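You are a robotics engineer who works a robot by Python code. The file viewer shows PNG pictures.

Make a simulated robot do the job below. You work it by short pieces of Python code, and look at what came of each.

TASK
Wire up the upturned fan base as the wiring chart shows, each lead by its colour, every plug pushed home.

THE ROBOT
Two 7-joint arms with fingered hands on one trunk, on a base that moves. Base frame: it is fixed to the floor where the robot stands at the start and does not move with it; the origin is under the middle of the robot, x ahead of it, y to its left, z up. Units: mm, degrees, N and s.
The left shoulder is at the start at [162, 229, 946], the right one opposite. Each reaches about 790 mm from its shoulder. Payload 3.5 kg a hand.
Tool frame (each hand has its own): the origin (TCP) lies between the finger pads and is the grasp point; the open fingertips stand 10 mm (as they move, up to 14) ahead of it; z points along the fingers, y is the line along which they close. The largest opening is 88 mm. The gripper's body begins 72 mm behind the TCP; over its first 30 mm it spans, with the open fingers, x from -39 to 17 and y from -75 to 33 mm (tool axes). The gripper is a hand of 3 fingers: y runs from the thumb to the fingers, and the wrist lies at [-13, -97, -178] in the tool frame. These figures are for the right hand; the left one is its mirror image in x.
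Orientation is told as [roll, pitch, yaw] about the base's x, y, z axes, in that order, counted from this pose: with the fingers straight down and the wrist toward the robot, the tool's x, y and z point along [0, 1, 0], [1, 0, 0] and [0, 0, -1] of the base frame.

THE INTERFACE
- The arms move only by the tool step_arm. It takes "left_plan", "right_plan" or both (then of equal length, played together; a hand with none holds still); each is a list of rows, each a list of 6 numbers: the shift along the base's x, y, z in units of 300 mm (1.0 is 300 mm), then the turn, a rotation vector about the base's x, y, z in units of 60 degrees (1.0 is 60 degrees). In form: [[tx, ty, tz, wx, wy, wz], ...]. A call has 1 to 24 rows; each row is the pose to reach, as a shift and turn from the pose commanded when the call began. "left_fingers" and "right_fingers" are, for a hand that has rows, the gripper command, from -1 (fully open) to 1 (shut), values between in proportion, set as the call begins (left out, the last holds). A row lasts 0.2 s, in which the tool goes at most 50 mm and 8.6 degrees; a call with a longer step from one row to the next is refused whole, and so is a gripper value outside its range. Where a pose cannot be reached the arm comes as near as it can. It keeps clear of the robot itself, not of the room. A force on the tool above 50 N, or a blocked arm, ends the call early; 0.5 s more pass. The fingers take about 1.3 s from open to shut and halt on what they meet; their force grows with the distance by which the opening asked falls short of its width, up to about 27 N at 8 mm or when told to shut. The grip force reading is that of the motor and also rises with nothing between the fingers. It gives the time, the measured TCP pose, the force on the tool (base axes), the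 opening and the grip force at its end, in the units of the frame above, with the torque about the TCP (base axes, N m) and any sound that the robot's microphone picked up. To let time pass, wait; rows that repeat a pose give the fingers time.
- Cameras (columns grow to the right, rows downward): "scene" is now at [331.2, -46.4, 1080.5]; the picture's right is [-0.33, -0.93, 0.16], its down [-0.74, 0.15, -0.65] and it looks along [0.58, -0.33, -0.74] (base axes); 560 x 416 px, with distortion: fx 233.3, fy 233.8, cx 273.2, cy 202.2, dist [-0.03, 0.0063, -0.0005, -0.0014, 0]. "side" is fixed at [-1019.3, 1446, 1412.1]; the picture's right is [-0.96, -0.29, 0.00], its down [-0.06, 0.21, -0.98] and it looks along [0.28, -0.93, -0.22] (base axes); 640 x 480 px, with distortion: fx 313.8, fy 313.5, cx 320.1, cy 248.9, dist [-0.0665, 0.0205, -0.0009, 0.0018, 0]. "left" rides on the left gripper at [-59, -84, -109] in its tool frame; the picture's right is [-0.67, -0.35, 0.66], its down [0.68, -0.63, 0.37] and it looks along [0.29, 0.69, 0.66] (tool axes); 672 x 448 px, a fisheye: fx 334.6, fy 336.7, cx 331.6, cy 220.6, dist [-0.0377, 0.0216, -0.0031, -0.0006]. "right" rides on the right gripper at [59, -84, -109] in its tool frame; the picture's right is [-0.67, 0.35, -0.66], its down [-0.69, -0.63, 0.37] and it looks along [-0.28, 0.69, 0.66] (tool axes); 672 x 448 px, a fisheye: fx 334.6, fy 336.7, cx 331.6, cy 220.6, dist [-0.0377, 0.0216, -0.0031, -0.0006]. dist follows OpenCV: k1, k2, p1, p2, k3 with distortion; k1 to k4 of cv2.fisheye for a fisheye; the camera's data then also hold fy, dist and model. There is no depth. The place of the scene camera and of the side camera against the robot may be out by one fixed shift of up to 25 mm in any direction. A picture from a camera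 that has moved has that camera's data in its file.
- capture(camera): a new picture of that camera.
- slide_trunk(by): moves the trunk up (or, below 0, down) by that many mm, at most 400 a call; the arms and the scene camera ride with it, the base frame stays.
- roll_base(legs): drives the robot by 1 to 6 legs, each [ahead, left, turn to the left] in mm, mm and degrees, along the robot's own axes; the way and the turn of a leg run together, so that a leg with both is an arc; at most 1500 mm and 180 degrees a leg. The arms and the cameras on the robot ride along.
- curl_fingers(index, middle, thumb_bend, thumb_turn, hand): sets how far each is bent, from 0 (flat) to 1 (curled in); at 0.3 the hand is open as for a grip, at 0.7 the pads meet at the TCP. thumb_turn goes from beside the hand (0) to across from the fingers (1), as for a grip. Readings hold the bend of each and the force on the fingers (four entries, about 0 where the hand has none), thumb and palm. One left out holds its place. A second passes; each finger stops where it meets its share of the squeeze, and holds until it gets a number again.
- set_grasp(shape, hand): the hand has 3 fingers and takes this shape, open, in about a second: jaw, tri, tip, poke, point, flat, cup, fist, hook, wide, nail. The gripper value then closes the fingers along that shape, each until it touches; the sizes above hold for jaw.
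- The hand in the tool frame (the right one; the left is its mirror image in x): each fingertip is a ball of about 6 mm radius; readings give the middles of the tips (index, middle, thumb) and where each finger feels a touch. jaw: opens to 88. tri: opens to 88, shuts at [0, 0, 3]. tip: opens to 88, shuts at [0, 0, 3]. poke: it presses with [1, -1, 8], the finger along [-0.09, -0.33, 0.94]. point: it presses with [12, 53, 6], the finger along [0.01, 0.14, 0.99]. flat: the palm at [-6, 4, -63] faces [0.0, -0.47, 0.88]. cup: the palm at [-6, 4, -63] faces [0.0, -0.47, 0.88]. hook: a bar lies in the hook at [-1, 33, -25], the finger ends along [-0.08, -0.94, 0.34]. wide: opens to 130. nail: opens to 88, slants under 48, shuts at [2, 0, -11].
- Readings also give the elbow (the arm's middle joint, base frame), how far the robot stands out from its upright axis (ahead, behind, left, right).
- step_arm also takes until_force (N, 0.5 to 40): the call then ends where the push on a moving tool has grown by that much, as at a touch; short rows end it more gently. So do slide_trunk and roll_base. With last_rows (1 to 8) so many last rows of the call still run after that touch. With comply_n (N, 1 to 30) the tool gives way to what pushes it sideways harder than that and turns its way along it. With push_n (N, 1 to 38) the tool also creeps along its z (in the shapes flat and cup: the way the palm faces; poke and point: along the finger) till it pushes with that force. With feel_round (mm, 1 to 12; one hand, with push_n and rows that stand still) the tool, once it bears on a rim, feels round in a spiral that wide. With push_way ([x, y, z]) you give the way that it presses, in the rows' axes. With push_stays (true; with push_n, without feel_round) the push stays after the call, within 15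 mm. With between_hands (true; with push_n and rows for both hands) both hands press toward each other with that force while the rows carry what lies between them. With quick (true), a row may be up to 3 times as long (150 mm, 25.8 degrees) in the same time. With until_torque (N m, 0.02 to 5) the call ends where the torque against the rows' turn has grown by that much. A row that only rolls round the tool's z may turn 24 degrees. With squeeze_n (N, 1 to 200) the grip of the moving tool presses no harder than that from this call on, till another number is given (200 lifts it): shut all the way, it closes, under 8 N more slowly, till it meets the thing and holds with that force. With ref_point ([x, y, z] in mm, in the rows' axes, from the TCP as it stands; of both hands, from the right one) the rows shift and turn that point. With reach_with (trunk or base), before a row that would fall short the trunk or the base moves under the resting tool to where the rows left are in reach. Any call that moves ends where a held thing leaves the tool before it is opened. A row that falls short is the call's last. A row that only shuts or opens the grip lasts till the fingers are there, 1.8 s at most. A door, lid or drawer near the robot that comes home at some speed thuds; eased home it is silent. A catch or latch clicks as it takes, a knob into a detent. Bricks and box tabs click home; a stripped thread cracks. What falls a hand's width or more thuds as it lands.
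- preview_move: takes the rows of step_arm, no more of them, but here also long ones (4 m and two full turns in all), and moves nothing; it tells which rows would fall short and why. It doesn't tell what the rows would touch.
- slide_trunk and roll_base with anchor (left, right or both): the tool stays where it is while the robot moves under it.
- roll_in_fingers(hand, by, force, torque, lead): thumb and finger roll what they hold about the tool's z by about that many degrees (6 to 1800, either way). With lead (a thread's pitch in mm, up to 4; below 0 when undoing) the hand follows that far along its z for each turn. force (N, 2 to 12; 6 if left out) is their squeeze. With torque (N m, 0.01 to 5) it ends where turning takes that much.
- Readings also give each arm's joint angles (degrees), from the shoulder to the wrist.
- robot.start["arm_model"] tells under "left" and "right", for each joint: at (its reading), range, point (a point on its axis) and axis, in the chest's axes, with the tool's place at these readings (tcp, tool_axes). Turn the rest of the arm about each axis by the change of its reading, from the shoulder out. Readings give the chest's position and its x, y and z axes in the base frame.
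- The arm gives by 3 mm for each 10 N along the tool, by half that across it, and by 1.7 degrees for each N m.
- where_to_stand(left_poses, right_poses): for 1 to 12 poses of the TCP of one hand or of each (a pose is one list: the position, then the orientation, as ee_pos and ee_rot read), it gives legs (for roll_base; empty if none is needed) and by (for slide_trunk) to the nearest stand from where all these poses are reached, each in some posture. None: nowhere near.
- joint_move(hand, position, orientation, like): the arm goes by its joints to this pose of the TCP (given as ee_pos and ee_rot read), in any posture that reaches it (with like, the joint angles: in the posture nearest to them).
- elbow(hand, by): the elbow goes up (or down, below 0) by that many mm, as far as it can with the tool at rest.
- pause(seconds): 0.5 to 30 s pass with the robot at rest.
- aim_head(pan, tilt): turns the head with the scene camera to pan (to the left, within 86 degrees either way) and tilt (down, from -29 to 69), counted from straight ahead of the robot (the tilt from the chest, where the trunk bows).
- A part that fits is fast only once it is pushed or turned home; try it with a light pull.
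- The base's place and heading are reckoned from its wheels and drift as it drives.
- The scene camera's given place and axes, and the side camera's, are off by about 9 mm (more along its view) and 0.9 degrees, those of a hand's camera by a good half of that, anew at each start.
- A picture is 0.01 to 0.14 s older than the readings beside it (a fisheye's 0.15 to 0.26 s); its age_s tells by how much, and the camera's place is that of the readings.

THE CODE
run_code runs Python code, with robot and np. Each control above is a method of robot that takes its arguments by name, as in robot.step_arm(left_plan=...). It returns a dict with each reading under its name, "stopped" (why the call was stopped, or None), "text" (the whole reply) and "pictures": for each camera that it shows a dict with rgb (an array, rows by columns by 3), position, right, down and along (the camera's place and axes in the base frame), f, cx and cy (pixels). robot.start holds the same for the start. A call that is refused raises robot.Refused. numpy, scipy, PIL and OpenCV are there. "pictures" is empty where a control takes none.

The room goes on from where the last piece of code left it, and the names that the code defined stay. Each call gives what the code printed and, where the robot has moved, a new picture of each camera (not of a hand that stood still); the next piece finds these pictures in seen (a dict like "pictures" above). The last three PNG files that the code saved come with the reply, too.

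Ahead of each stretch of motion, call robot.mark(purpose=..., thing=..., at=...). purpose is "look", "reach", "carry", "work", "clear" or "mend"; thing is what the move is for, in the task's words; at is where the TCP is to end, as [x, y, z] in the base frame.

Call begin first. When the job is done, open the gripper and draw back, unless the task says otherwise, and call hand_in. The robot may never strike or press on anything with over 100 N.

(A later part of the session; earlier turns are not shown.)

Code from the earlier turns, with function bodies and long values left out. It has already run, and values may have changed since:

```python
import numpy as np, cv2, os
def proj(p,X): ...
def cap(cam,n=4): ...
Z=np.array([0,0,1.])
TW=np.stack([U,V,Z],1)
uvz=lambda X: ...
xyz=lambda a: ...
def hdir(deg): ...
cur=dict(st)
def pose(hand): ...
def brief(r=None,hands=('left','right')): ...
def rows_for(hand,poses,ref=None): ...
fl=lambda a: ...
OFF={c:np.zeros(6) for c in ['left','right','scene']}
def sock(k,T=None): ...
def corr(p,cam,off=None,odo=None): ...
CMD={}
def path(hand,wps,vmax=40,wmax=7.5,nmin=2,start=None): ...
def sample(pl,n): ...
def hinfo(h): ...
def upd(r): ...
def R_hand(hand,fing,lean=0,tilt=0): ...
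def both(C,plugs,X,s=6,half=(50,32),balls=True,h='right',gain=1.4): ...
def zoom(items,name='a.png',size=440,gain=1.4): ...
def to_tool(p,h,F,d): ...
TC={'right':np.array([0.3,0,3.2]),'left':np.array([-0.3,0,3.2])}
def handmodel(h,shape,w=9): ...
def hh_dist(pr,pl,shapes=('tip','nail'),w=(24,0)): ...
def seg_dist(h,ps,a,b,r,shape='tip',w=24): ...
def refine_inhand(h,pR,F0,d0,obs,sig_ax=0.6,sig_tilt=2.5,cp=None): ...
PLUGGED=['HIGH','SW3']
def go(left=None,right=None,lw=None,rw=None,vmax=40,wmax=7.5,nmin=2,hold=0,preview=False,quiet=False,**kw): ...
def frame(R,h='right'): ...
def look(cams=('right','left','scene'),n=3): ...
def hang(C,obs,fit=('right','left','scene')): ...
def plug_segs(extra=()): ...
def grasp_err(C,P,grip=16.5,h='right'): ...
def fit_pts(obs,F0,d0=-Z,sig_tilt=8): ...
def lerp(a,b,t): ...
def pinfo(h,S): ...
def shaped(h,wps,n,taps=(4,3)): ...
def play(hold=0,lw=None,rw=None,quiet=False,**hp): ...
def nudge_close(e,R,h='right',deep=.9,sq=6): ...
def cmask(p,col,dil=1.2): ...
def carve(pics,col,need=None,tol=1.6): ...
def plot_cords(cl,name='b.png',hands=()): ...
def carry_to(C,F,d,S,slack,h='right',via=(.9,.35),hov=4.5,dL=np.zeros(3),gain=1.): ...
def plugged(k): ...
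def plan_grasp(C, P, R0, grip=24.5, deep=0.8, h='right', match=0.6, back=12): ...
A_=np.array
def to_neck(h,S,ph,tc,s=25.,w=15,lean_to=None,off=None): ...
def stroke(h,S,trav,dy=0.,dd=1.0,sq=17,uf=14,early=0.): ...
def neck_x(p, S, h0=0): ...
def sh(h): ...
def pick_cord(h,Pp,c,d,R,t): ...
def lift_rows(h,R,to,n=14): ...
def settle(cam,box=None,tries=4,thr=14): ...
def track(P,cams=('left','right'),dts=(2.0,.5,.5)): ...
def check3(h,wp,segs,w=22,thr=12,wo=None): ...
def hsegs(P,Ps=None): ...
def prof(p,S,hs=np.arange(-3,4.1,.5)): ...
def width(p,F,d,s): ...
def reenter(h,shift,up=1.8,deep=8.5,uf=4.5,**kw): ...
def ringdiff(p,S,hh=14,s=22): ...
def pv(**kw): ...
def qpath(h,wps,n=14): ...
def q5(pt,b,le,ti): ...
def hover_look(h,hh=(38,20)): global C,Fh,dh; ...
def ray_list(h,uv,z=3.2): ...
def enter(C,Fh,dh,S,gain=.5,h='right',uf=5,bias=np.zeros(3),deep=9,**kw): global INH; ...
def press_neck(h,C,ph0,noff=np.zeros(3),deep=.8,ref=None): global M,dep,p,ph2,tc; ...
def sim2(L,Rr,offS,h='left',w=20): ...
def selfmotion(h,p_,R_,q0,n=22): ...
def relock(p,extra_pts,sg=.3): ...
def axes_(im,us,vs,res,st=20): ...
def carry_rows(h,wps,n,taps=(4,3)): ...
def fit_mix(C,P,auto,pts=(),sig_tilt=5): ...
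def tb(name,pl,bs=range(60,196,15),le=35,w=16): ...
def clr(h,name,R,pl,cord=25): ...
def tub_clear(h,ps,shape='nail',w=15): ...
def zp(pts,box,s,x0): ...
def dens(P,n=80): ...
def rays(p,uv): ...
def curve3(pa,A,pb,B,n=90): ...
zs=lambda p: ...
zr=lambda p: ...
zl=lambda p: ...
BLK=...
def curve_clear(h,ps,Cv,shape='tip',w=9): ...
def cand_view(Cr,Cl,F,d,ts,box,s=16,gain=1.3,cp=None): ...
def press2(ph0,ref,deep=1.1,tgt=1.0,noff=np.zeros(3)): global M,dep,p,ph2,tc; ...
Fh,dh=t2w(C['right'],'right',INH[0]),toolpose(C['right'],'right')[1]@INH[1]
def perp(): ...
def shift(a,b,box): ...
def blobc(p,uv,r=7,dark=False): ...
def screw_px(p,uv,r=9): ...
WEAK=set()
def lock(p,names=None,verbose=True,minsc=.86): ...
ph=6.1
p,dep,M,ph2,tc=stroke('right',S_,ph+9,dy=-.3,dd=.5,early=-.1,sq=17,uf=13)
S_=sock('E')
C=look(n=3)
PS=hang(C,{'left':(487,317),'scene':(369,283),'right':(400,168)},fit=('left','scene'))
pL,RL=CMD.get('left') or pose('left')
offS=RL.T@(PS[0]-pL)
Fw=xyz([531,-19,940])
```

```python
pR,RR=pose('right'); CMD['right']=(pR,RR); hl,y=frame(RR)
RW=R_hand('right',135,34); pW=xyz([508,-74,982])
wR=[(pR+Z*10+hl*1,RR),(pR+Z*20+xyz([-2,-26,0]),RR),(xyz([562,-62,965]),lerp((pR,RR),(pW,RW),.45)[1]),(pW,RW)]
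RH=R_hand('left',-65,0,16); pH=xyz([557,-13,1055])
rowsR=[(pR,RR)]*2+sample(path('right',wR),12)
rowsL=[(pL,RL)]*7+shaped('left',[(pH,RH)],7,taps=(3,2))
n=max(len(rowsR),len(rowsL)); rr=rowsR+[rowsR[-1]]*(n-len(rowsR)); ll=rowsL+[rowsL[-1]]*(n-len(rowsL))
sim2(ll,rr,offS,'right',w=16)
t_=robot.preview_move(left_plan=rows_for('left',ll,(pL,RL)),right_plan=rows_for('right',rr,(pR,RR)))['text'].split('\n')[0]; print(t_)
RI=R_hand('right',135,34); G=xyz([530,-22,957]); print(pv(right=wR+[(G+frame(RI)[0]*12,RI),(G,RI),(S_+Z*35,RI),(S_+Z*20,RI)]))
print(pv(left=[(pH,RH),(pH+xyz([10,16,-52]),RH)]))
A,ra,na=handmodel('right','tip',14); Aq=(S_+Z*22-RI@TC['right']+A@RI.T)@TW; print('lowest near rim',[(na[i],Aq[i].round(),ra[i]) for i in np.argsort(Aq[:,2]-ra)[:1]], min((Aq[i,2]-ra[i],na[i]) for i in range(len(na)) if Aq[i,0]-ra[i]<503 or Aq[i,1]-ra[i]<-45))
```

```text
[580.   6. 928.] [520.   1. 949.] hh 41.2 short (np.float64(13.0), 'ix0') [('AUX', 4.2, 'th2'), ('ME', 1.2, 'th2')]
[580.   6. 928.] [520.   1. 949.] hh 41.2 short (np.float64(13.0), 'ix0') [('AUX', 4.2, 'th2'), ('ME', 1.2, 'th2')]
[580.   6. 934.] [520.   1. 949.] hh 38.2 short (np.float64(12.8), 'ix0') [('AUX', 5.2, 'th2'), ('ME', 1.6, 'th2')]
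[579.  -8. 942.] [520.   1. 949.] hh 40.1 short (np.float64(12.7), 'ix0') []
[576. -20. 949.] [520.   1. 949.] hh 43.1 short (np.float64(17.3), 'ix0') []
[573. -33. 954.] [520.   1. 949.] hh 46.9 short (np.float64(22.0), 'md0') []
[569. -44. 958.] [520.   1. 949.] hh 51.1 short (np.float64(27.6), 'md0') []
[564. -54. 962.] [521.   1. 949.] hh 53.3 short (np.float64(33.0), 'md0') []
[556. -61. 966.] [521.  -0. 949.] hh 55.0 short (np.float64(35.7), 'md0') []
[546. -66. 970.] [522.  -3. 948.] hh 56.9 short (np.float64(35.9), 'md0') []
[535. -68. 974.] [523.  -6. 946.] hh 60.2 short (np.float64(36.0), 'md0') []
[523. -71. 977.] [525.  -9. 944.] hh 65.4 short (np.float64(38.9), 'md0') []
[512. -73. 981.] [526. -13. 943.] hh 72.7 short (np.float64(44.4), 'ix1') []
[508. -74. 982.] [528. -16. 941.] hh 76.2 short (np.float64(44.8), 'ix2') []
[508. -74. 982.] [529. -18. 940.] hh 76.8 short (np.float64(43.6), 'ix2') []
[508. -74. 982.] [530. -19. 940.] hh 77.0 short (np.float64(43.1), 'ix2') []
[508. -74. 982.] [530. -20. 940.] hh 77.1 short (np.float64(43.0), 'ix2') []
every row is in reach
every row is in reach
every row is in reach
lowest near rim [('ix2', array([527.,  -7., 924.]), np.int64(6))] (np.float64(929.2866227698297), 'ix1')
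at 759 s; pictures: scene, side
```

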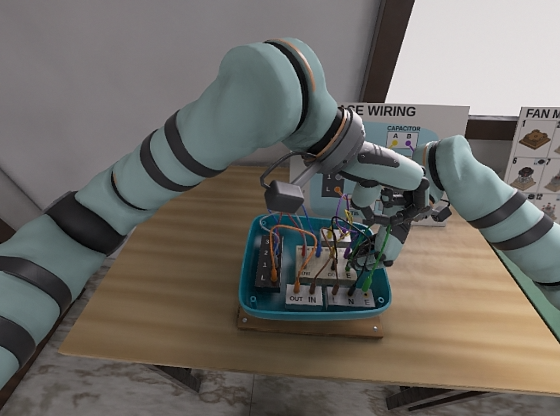

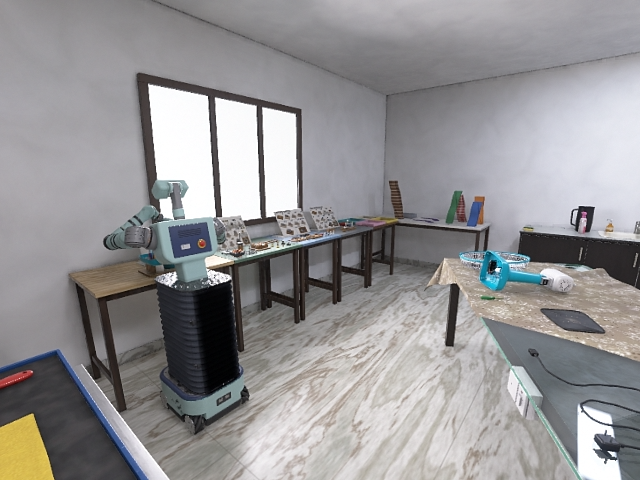

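```python
robot.mark(purpose='clear',thing='green plug in the motor socket E',at=fl(pW))
r=play(left=ll,right=rr,rw=15,squeeze_n=6)
if not r['stopped']: r=upd(robot.pause(seconds=2.5))
WEAK.clear()
C=look(n=5)
```

```text
left 17 max step 3 mm 4.4 deg
right 17 max step 16 mm 3.3 deg
left uvz [ 557.6  -12.1 1053.3] rot [0.4, -16.4, -88.4] F [ 1.3 -0.1 -0.4] w 0.0 gf 6.3 q [ 87.  28. -46. 116.  85. -85.  59.] el [ 528.  380. 1072.]
right uvz [510.2 -73.4 979.3] rot [-33.8, -0.2, 112.3] F [ 0.2  0.6 -0.7] w 15.7 gf 0.0 q [ 34.  70.  -4. 130. 148. -94. -61.] el [ 336. -397. 1015.]
lock right {'E': 0.1, 'nr': 0.2, 'fr': 0.0} [ 0.74 -0.91  1.12  0.06  0.02 -0.07]
lock left 1 rms 0.01 [ 0.14  0.46 -0.64 -0.02  0.02  0.01]
lock scene 1 rms 0.01 [ 0.75  0.57  0.43 -0.03  0.07  0.03]
at 765 s; pictures: scene, right, left, side
```

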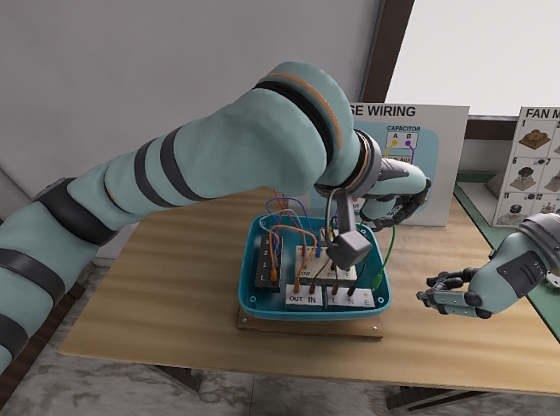

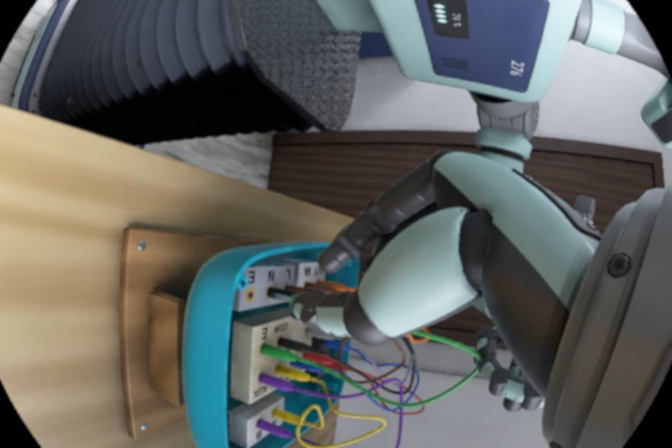

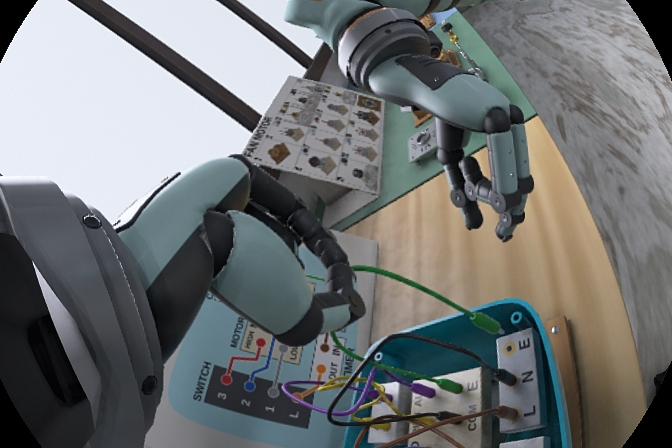

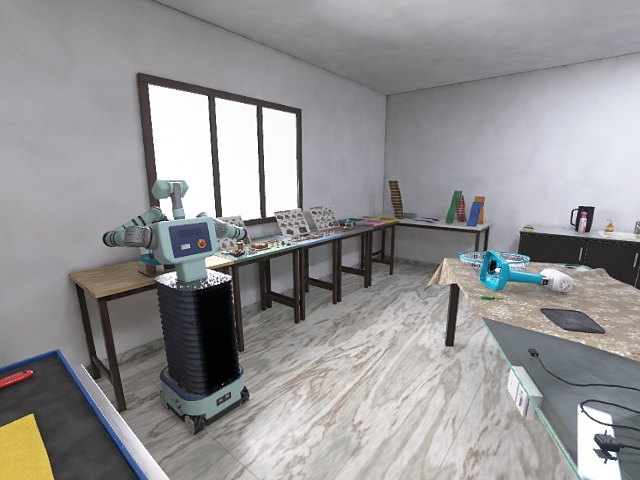

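```python
P=hang(C,{'left':(485,322),'scene':(377,281)},fit=('left','scene'))
X=P[0]-P[1]*6
zoom([(C['right'],X,36,[P]),(C['left'],X+xyz([0,8,-10]),40,[P]),(C['scene'],X,18,[P])],size=620,gain=1.6)
```

```text
F [533.3 -21.2 936.3] d [-0.014 -0.097 -0.995] tilt 5.6
box (260, 268) scale 8.61 at x 0
box (456, 299) scale 7.75 at x 620
box (357, 265) scale 17.22 at x 1240
at 765 s; pictures: a.png
```

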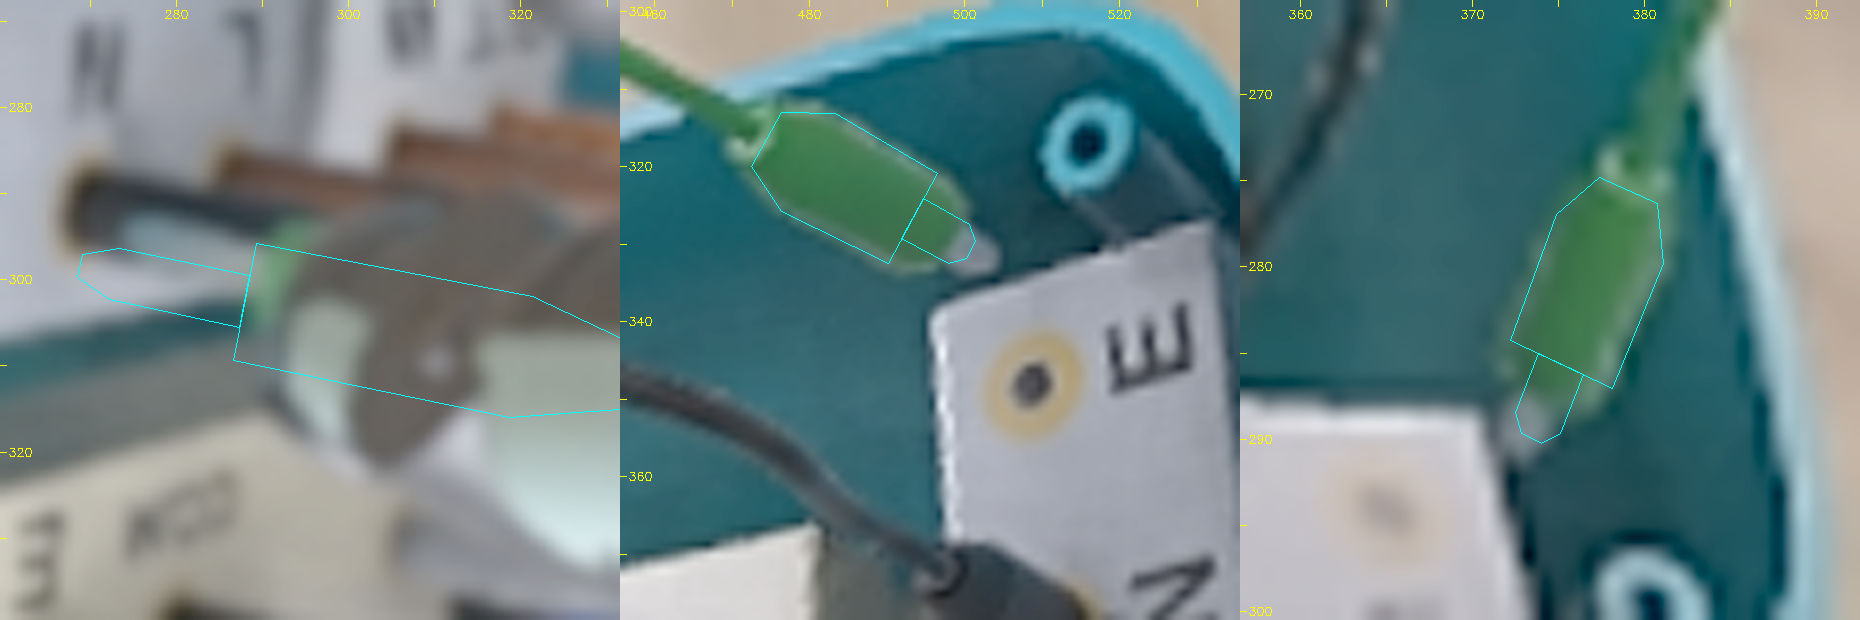

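```python
obs=[(C['right'],-13.6,(274.2,295),.8),(C['right'],0,(291.8,299.3),.9),(C['left'],-13.6,(502.6,332),.6),(C['left'],30,(473.3,316),.7),(C['left'],0,(494.7,327.6),.7),
     (C['scene'],-13.6,(372.7,290.3),.5),(C['scene'],30,(379.8,274),.6)]
P=fit_pts(obs,*P,sig_tilt=6)
X=P[0]-P[1]*6
zoom([(C['right'],X,36,[P]),(C['left'],X,28,[P]),(C['scene'],X,16,[P])],size=560,gain=1.6)
G,RG,wp=plan_grasp(C,P,R_hand('right',135,33),grip=17,deep=.9,h='right')
check3('right',wp,plug_segs(),w=21,thr=14); print(curve_clear('right',wp[-1],BLK,w=21))
print([uvz(w[0]).round(1) for w in wp]); print(pv(right=wp))
```

```text
chi2 5.6 F [531.6 -19.5 938.3] d [-0.069 -0.048 -0.996]
box (264, 266) scale 7.78 at x 0
box (462, 297) scale 10.0 at x 560
box (359, 267) scale 17.5 at x 1120
in-hand lean 37.7 ytilt 0.3
hands 17.3 ('wrist', 'ix0')
(12.0, 'ix2')
[array([523.9, -27.6, 959.6]), array([532.4, -19.1, 958.1])]
every row is in reach
at 765 s; pictures: scene, side, a.png
```

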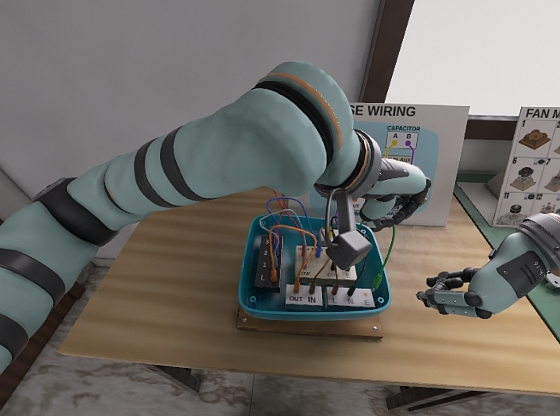

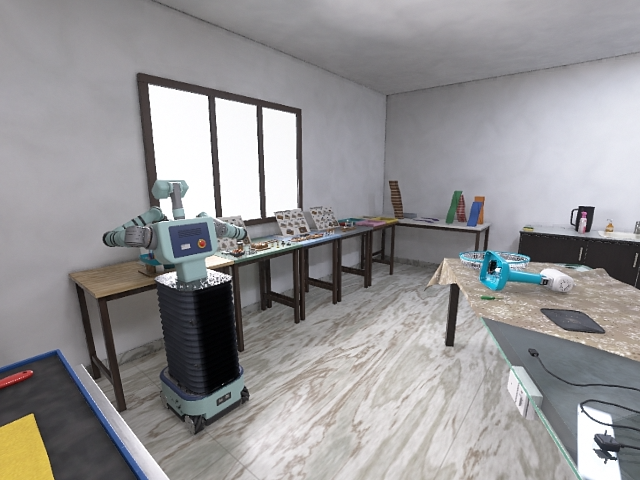

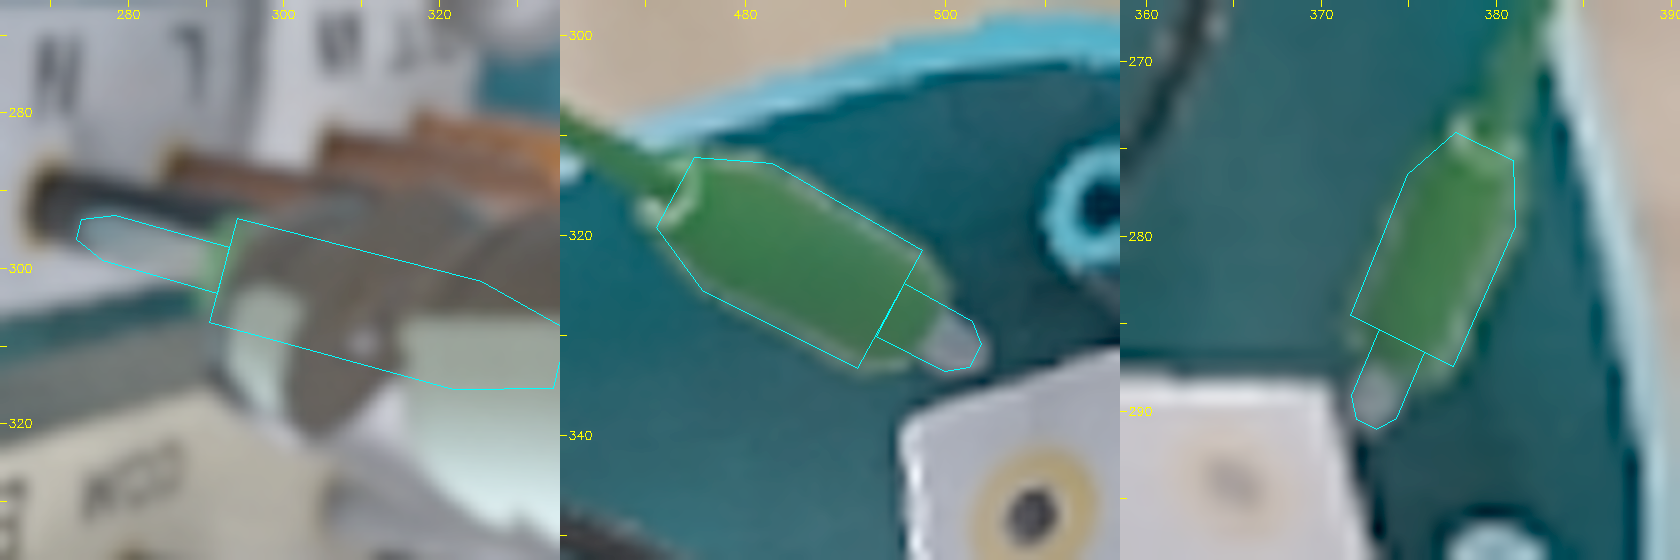

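```python
robot.mark(purpose='reach',thing='second plug of the green lead',at=fl(wp[-1][0]))
r=go(right=wp,vmax=16,hold=3,rw=21)
C=look(n=4)
e=grasp_err(C,P,17,'right')
both(C,[P],G)
```

```text
right uvz [533.4 -20.7 958. ] rot [-32.7, -0.5, 112.0] F [-0.4 -0.7  0.5] w 20.7 gf 0.0 q [ 44.  60. -17. 127. 136. -93. -54.] el [ 386. -359.  995.]
lock right {'E': 0.1, 'nr': 0.1, 'fr': 0.1} [ 0.93 -0.94 -0.23  0.06  0.01  0.  ]
lock left 1 rms 0.01 [ 0.12  0.44 -0.62 -0.02  0.02  0.01]
lock scene 1 rms 0.01 [ 0.76  0.48  0.47 -0.03  0.07  0.03]
err lean 0.3 fingers -0.6 up -0.9 tips [ 0.1 -0.8  2.8]
at 767 s; pictures: scene, right, side, a.png
```

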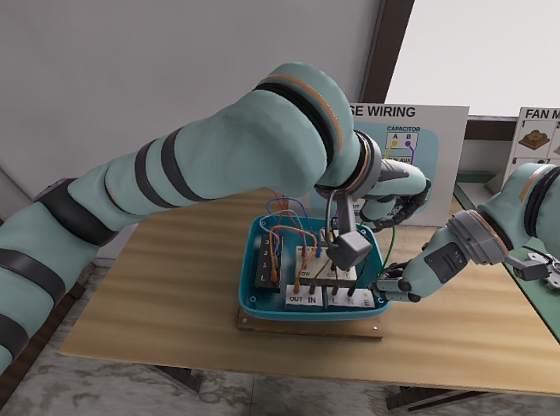

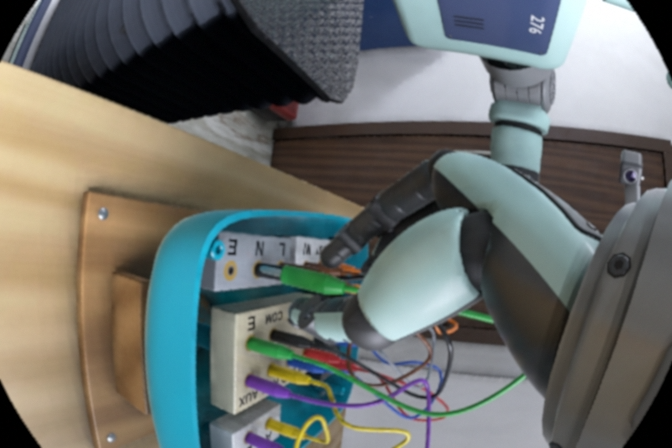

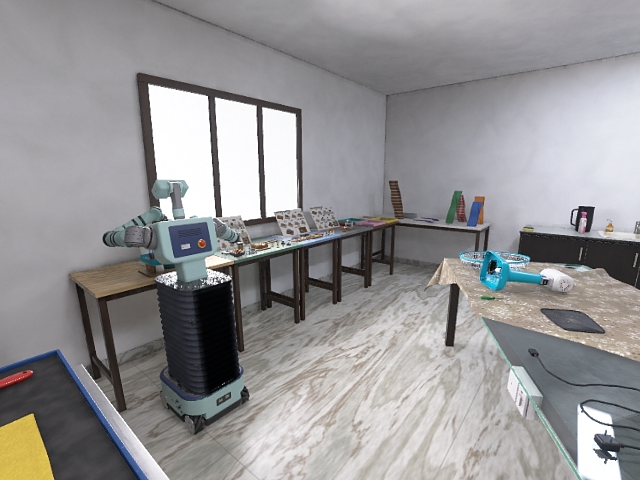

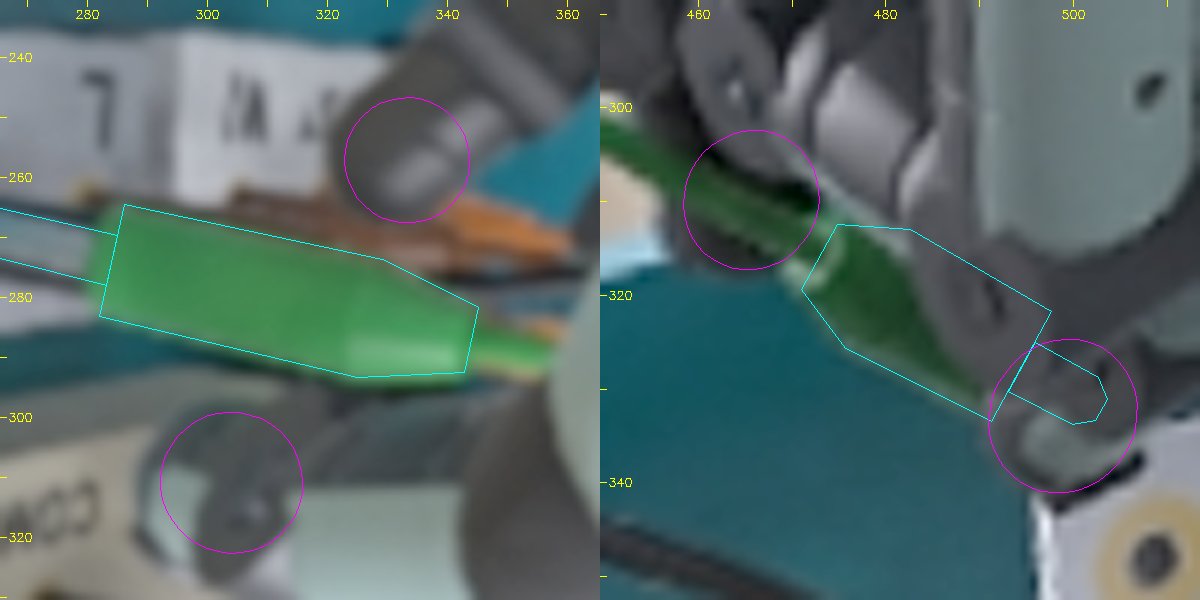

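```python
nudge_close(e,RG,'right',deep=1.1)
if cur['right_finger forces'][0]<4.5: r=upd(robot.step_arm(right_plan=[[0]*6]*3,right_fingers=1,squeeze_n=8)); hinfo('right')
C=look(n=5); brief(hands=['right']); print(perp())
X=G-Z*14
zoom([(C['right'],X,42,[P]),(C['left'],X,25,[P]),(C['scene'],X,16,[P])],size=560,gain=1.6)
```

```text
{'grip_width': 5.7, 'grip_force': 6.1, 'finger forces': [5.6, 0.0, 0.0, 0.1, 5.6, 0.0], 'fingertips': [[0.5, 8.8, 3.2], [-6.6, -2.4, -44.7], [0.5, -8.4, 2.4]], 'touch': [[0.7, 4.9, 2.1], None, [0.3, -3.7, 1.9]]}
lock right {'E': 0.1, 'nr': 0.2, 'fr': 0.1} [ 0.42 -0.74 -0.31  0.07 -0.   -0.07]
lock left 1 rms 0.01 [ 0.14  0.49 -0.65 -0.02  0.02  0.01]
lock scene 1 rms 0.00 [ 0.85  0.54  0.4  -0.03  0.08  0.03]
right uvz [535.1 -20.7 957.1] rot [-32.7, -0.5, 112.0] F [ 0.3 -0.1  0.5] w 5.7 gf 6.1 q [ 44.  60. -17. 127. 136. -93. -54.] el [ 386. -359.  995.]
[0.8, 0.1]
box (249, 232) scale 6.67 at x 0
box (466, 302) scale 11.2 at x 560
box (358, 268) scale 17.5 at x 1120
at 770 s; pictures: scene, right, side, a.png
```

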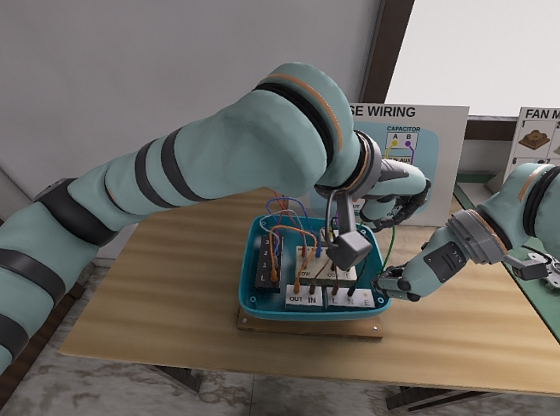

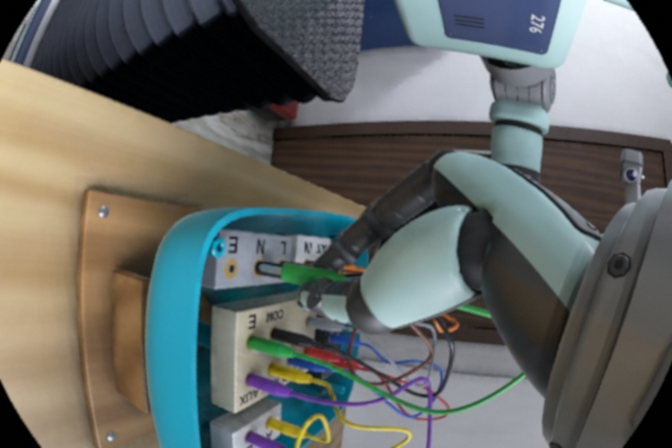

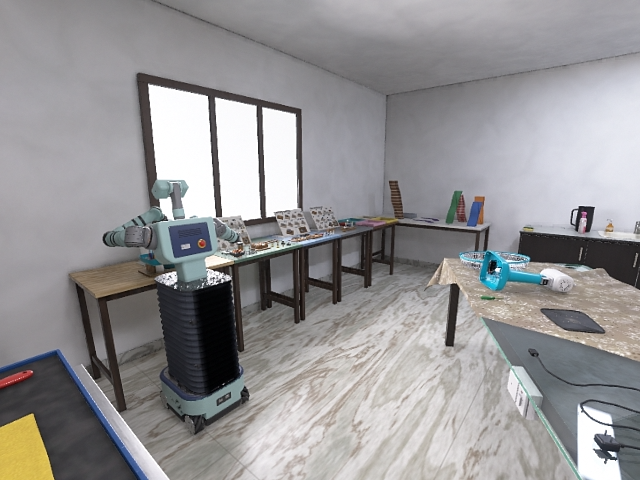

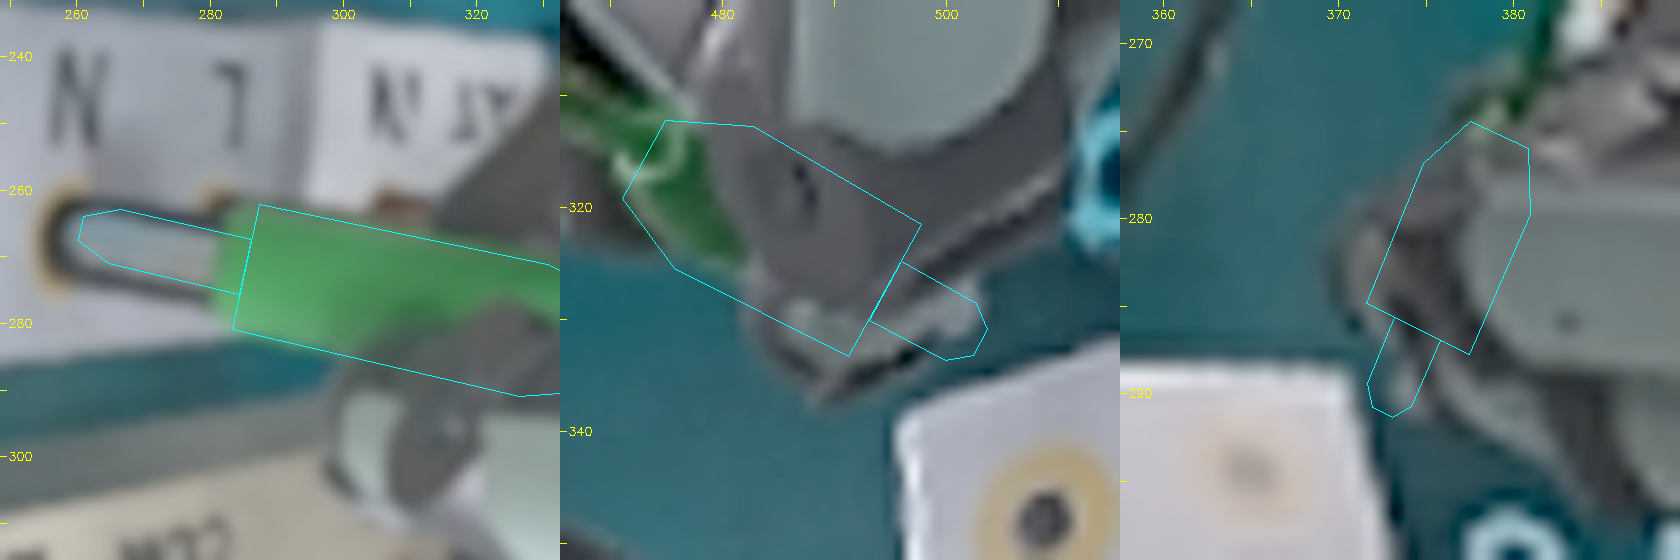

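```python
obs=[(C['right'],-13.6,np.array([259.5,266.2]),.7),(C['right'],-5,np.array([274,269.2]),.6,True),(C['right'],2,np.array([288,272.4]),.9),
     (C['left'],-13.6,np.array([501,329.2]),1.),(C['left'],30,np.array([472.7,314.6]),.8),(C['scene'],-13.6,np.array([373.6,289.7]),.8)]
F,d=refine_inhand('right',C['right'],P[0],P[1],obs,sig_ax=1.,sig_tilt=4)
INH=to_tool(C['right'],'right',F,d); print(INH)
wpR,wpL=carry_to(C,F,d,S_,32,h='right',gain=.7,dL=xyz([8,14,0]),hov=4.)
RH2=R_hand('left',-84,0,16); wpL=[(wpL[0][0],lerp((pH,RH),(pH,RH2),.55)[1]),(wpL[1][0],RH2)]
for a,b in zip(sample(path('right',wpR),5),sample(path('left',wpL),5)): print(hh_dist(a,b,('tip','nail'),(9,0)))
pt,Rt=wpR[-1]; print(uvz(wpL[-1][0]).round(),hh_dist((pt-Z*12,Rt),wpL[-1],('tip','nail'),(14,0)))
camL=wpL[-1][0]+RH2@A_([-59,-84,-109.]); print('sight',seg_dist('right',(pt,Rt),S_+Z*5,camL,0,'tip',9))
print(pv(right=wpR,left=wpL))
```

```text
chi2 9.0 tip [530.83 -21.99 924.72] sd [0.23 0.51 0.35] d [-0.064 -0.083 -0.994] tilt 6.0 grip at 17.4
(array([12.4923208 , -0.73344352, 15.44630201]), array([ 0.62608575, -0.02078699,  0.77947709]))
move [  2.8   4.8 -18.9] strand now 99 seated 91
 hands (np.float64(39.7), 'wrist', 'ix0') [('N', 9.9, 'ix2')]
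 hands (np.float64(39.4), 'wrist', 'ix0') [('N', 7.4, 'ix1')]
(np.float64(18.5), 'wrist', 'ix0')
(np.float64(24.3), 'wrist', 'ix0')
(np.float64(30.4), 'wrist', 'ix0')
(np.float64(33.1), 'wrist', 'ix0')
(np.float64(34.2), 'wrist', 'ix0')
[ 568.    6. 1004.] (np.float64(33.6), 'wrist', 'ix0')
sight (np.float64(4.6), 'ix2')
every row is in reach
at 770 s; pictures: scene, side
```

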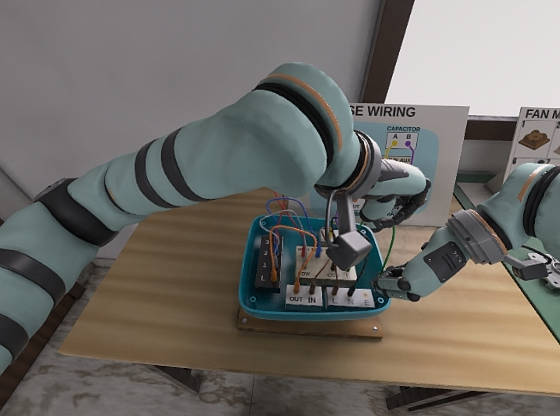

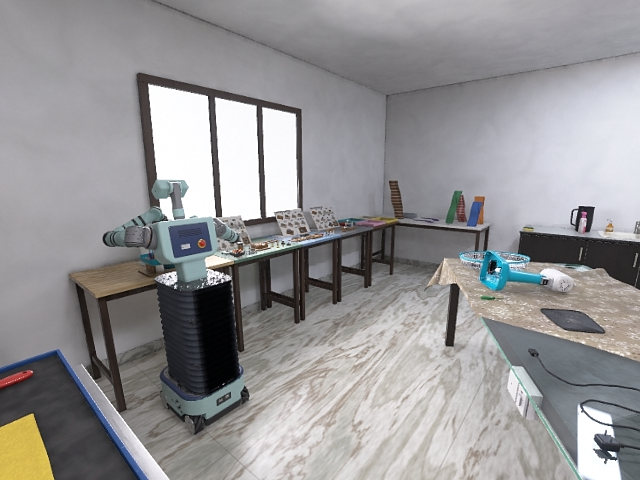

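```python
robot.mark(purpose='carry',thing='second plug of the green lead to the mains socket E',at=fl(wpR[-1][0]))
r=go(right=wpR,left=wpL,vmax=14,wmax=5,hold=4)
hinfo('right'); print(perp())
hover_look('right')
```

```text
left uvz [ 566.9    5.9 1003.3] rot [0.2, -16.0, -106.9] F [-0.2  1.  -0.5] w 0.0 gf 5.8 q [ 76.  28. -43. 110.  97. -78.  24.] el [ 510.  401. 1022.]
right uvz [537.  -15.4 938.4] rot [-37.0, -1.0, 112.1] F [-0.4  0.  -0.3] w 5.7 gf 5.8 q [ 38.  56. -15. 127. 132. -91. -60.] el [ 372. -350.  965.]
{'grip_width': 5.7, 'grip_force': 5.8, 'finger forces': [5.6, 0.0, 0.1, 0.0, 5.6, 0.0], 'fingertips': [[0.5, 8.8, 3.2], [-7.2, -2.0, -48.9], [0.5, -8.4, 2.4]], 'touch': [[1.0, 4.4, 3.4], None, [0.8, -3.1, 1.6]]}
[0.3, 0.7]
lock right {'E': 0.0, 'nr': 0.1} [ 0.43 -0.85  0.71  0.04  0.02 -0.04]
lock left 1 rms 0.01 [-0.18  0.69 -0.2  -0.02 -0.    0.01]
lock scene 0 rms 0.00 [ 1.    0.65  0.3  -0.04  0.09  0.03]
tip [ 1.4 -1.2  4.1] hole px {'right': array([253.7, 261.8]), 'left': array([479.5, 290.9]), 'scene': array([365. , 294.3])}
box (242, 233) scale 6.84 at x 0
box (450, 265) scale 13.0 at x 520
box (352, 276) scale 18.57 at x 1040
at 772 s; pictures: scene, right, left, side, a.png
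```

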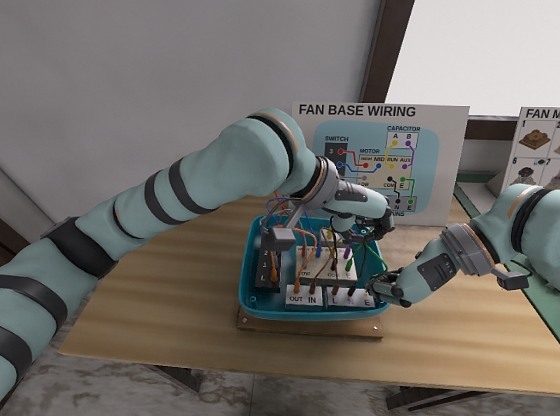

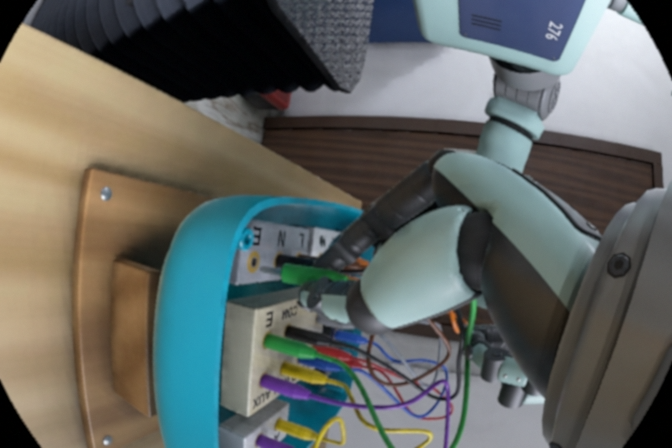

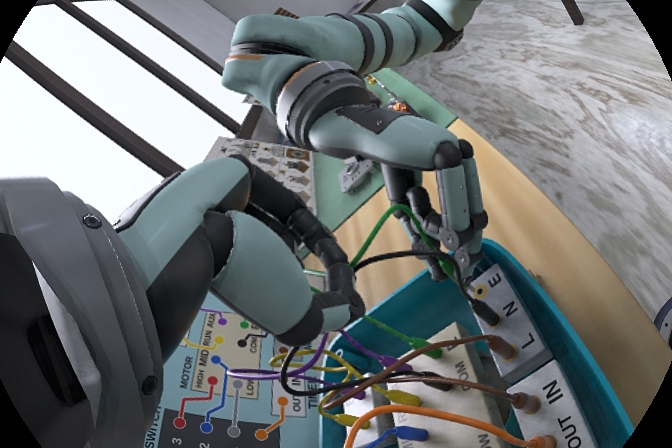

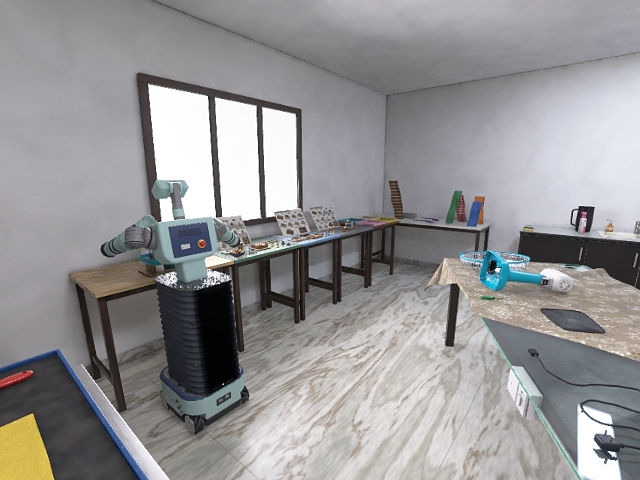

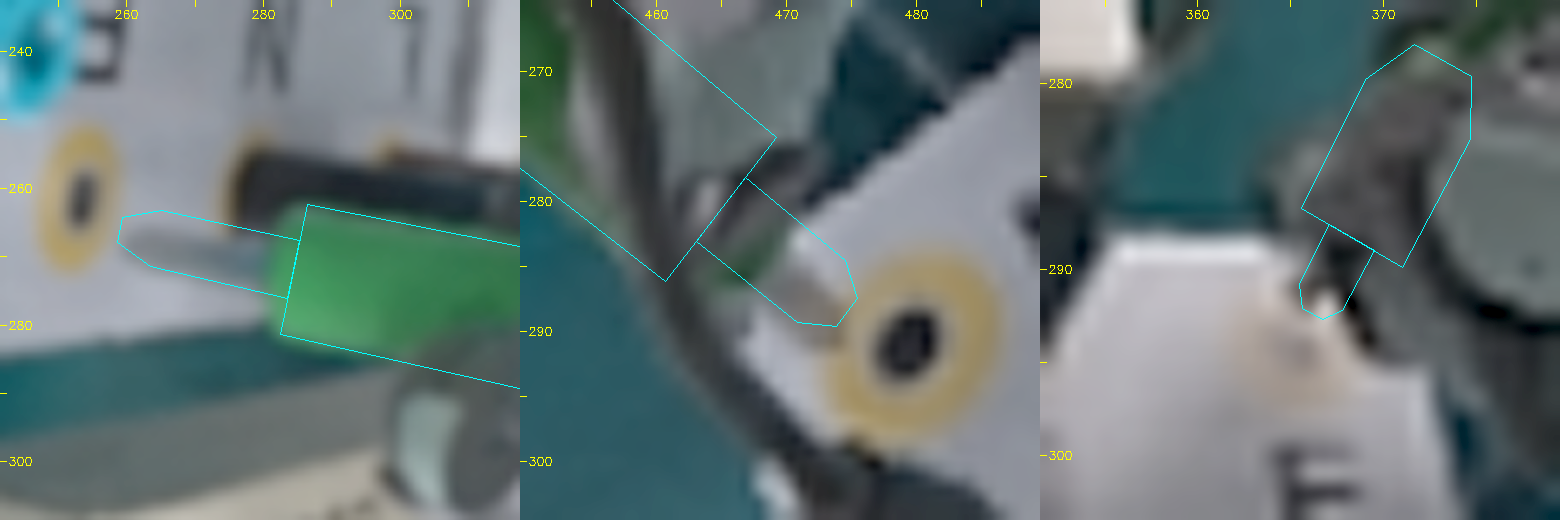

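```python
obs=[(C['right'],-13.6,np.array([259.5,268.2]),.7),(C['right'],-6,np.array([272,270.3]),.4,True),(C['right'],2,np.array([287.5,273.8]),.9),
     (C['left'],-13.6,np.array([473.8,289.5]),.6),(C['left'],-8,np.array([470,286.5]),.5,True),(C['scene'],-13.6,np.array([365.8,291.7]),.8)]
F,d=refine_inhand('right',C['right'],Fh,dh,obs,sig_ax=.8,sig_tilt=3); print(uvz(F+14*d-S_).round(2))
ray_list('right',np.array([259.5,268.2]),z=3.6)
zoom([(C['right'],F,36,[(F,d)]),(C['left'],F-Z*6,18,[(F,d)]),(C['scene'],F-Z*6,10,[(F,d)])],size=560,gain=1.4)
```

```text
chi2 1.9 tip [537.4  -16.01 905.41] sd [0.19 0.36 0.27] d [-0.008 -0.043 -0.999] tilt 2.5 grip at 17.7
[ 2.24 -0.78  3.79]
-3 [ 2.2 -2.2  5.1] [472.6 287.6] [366.9 291.7]
-2 [ 2.3 -1.3  4.6] [473.2 288.9] [366.3 291.7]
-1 [ 2.4 -0.5  4.1] [473.8 290.1] [365.6 291.8]
0 [2.6 0.4 3.6] [474.5 291.4] [365.  291.8]
1 [2.7 1.2 3.1] [475.1 292.7] [364.4 291.9]
2 [2.8 2.1 2.6] [475.8 294. ] [363.8 291.9]
box (248, 237) scale 7.78 at x 0
box (451, 267) scale 15.56 at x 560
box (356, 279) scale 28.0 at x 1120
at 772 s; pictures: a.png
```

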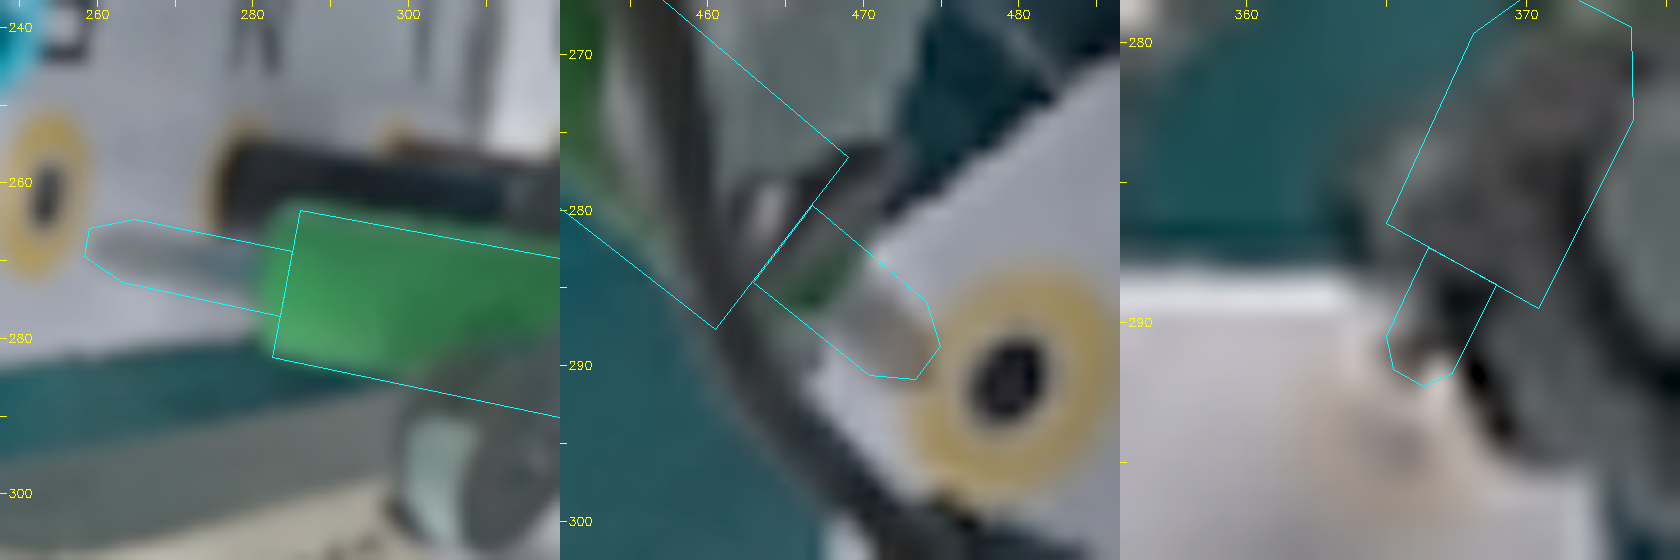

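```python
robot.mark(purpose='work',thing='push the green plug into the mains socket E',at=fl(pose('right')[0]-Z*13))
WEAK.add('E')
p,dep,M,ph,tc=enter(C,F,d,S_,h='right',gain=.3,uf=5.5,deep=10.5,squeeze_n=9); print(perp())
zoom([(p,S_+Z*12,45,[(S_+Z*(ph or 5),-Z)]),(p,S_+Z*3,22,[])],size=600)
```

```text
STOPPED: stopped in row 8 (right hand): the force on the tool changed by as much as was asked; the commanded pose now lies on the row's line, as far along as the tool got
right uvz [534.5 -14.8 925.6] rot [-37.2, -1.6, 112.2] F [1.1 1.  2.8] w 5.9 gf 9.0 q [ 36.  55. -15. 128. 130. -90. -62.] el [ 362. -355.  957.]
{'grip_width': 5.9, 'grip_force': 9.0, 'finger forces': [8.5, 0.1, 0.0, 0.0, 9.3, 0.1], 'fingertips': [[1.1, 8.5, 2.8], [-7.2, -2.0, -48.9], [0.5, -8.4, 2.4]], 'touch': [[1.2, 4.8, 1.9], None, [-0.6, -3.3, 2.3]]}
lock right {'nr': 0.0} [ 2.07 -0.11  1.52  0.03  0.05 -0.01]
   depth 8.6 ph 7.4 TC deep 0.7 y 2.8 | tips deep -0.0 y 2.8 z 23.0 dz 0.2 | F deep 1.5 y -0.1 | M deep 36 y 16
[0.6, -0.8]
box (250, 235) scale 6.67 at x 0
box (255, 254) scale 13.64 at x 600
at 774 s; pictures: scene, right, side, a.png
```

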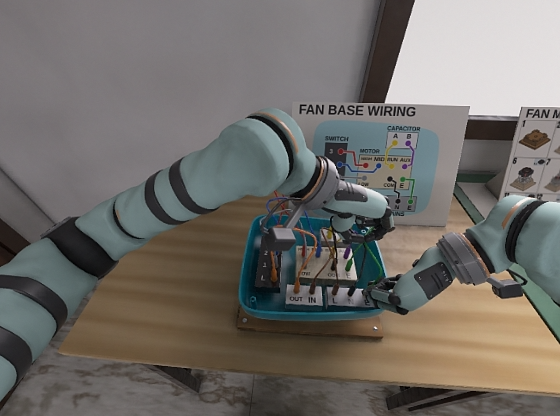

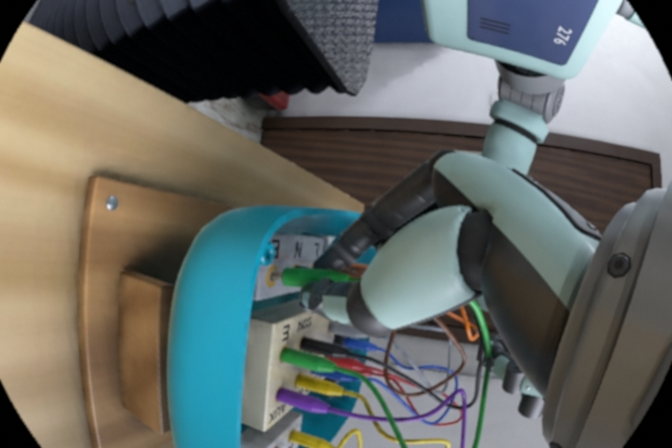

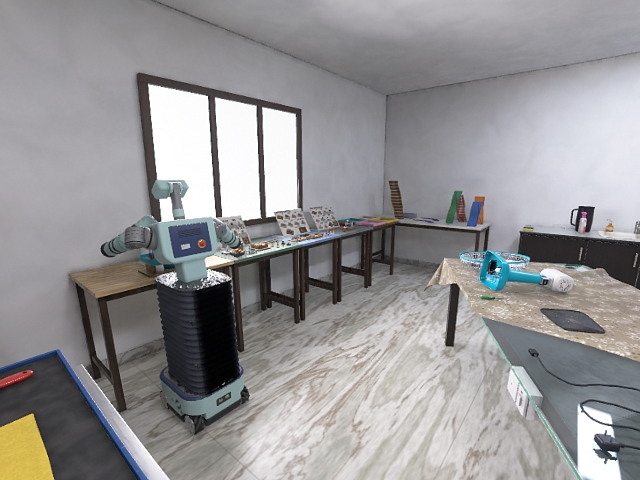

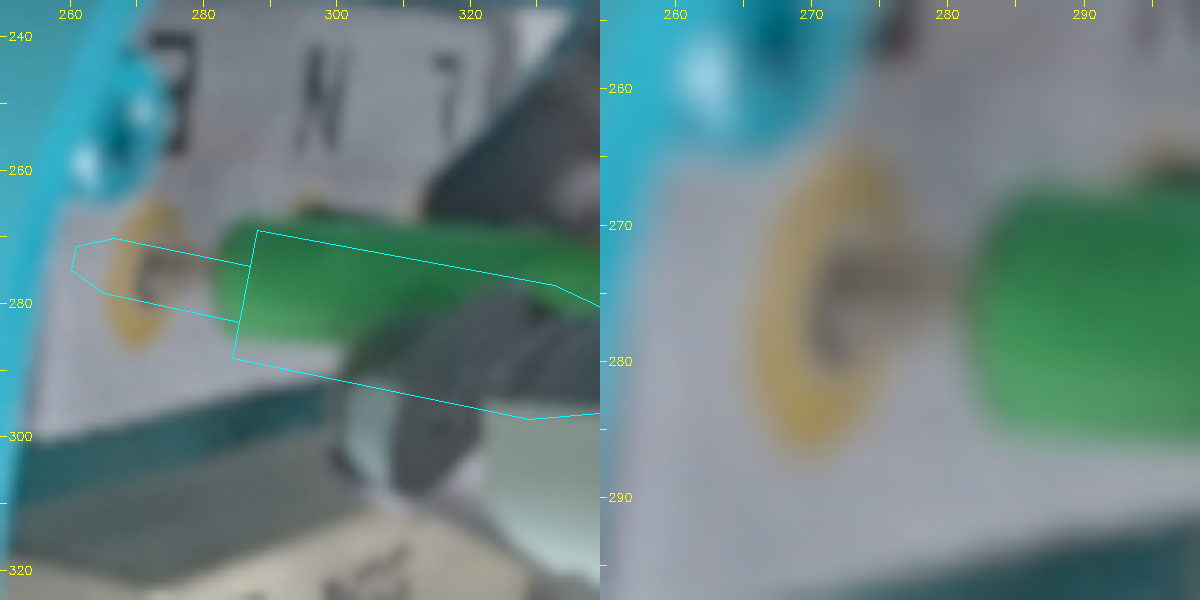

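```python
p,dep,M,ph,tc=stroke('right',S_,3.8,dy=-2.3,dd=.3,sq=11,uf=6); print(perp())
zoom([(p,S_+Z*12,45,[(S_+Z*(ph or 5),-Z)]),(p,S_+Z*3,22,[])],size=600); print(proj(p,S_))
```

```text
stopped in row 4 (right hand): the force [533.9 -16.3 925.2] F [ 1.6 -0.3  5.5] [9.5, 0.0, 0.0, 0.0, 10.7, 0.0] [[1.6, 5.4, 2.6], None, [0.9, -4.0, 2.0]] 775.4
lock right {'nr': 0.0} [ 0.48 -0.89  0.25  0.04  0.02 -0.  ]
   depth 9.9 ph 5.9 TC deep 0.9 y 1.4 | tips deep 0.1 y 1.4 z 21.7 dz 0.2 | F deep 1.0 y -1.4 | M deep -17 y -58
[0.5, 0.6]
box (253, 233) scale 6.67 at x 0
box (259, 252) scale 13.64 at x 600
[275.98165118 273.85747826]
at 775 s; pictures: scene, side, a.png
```

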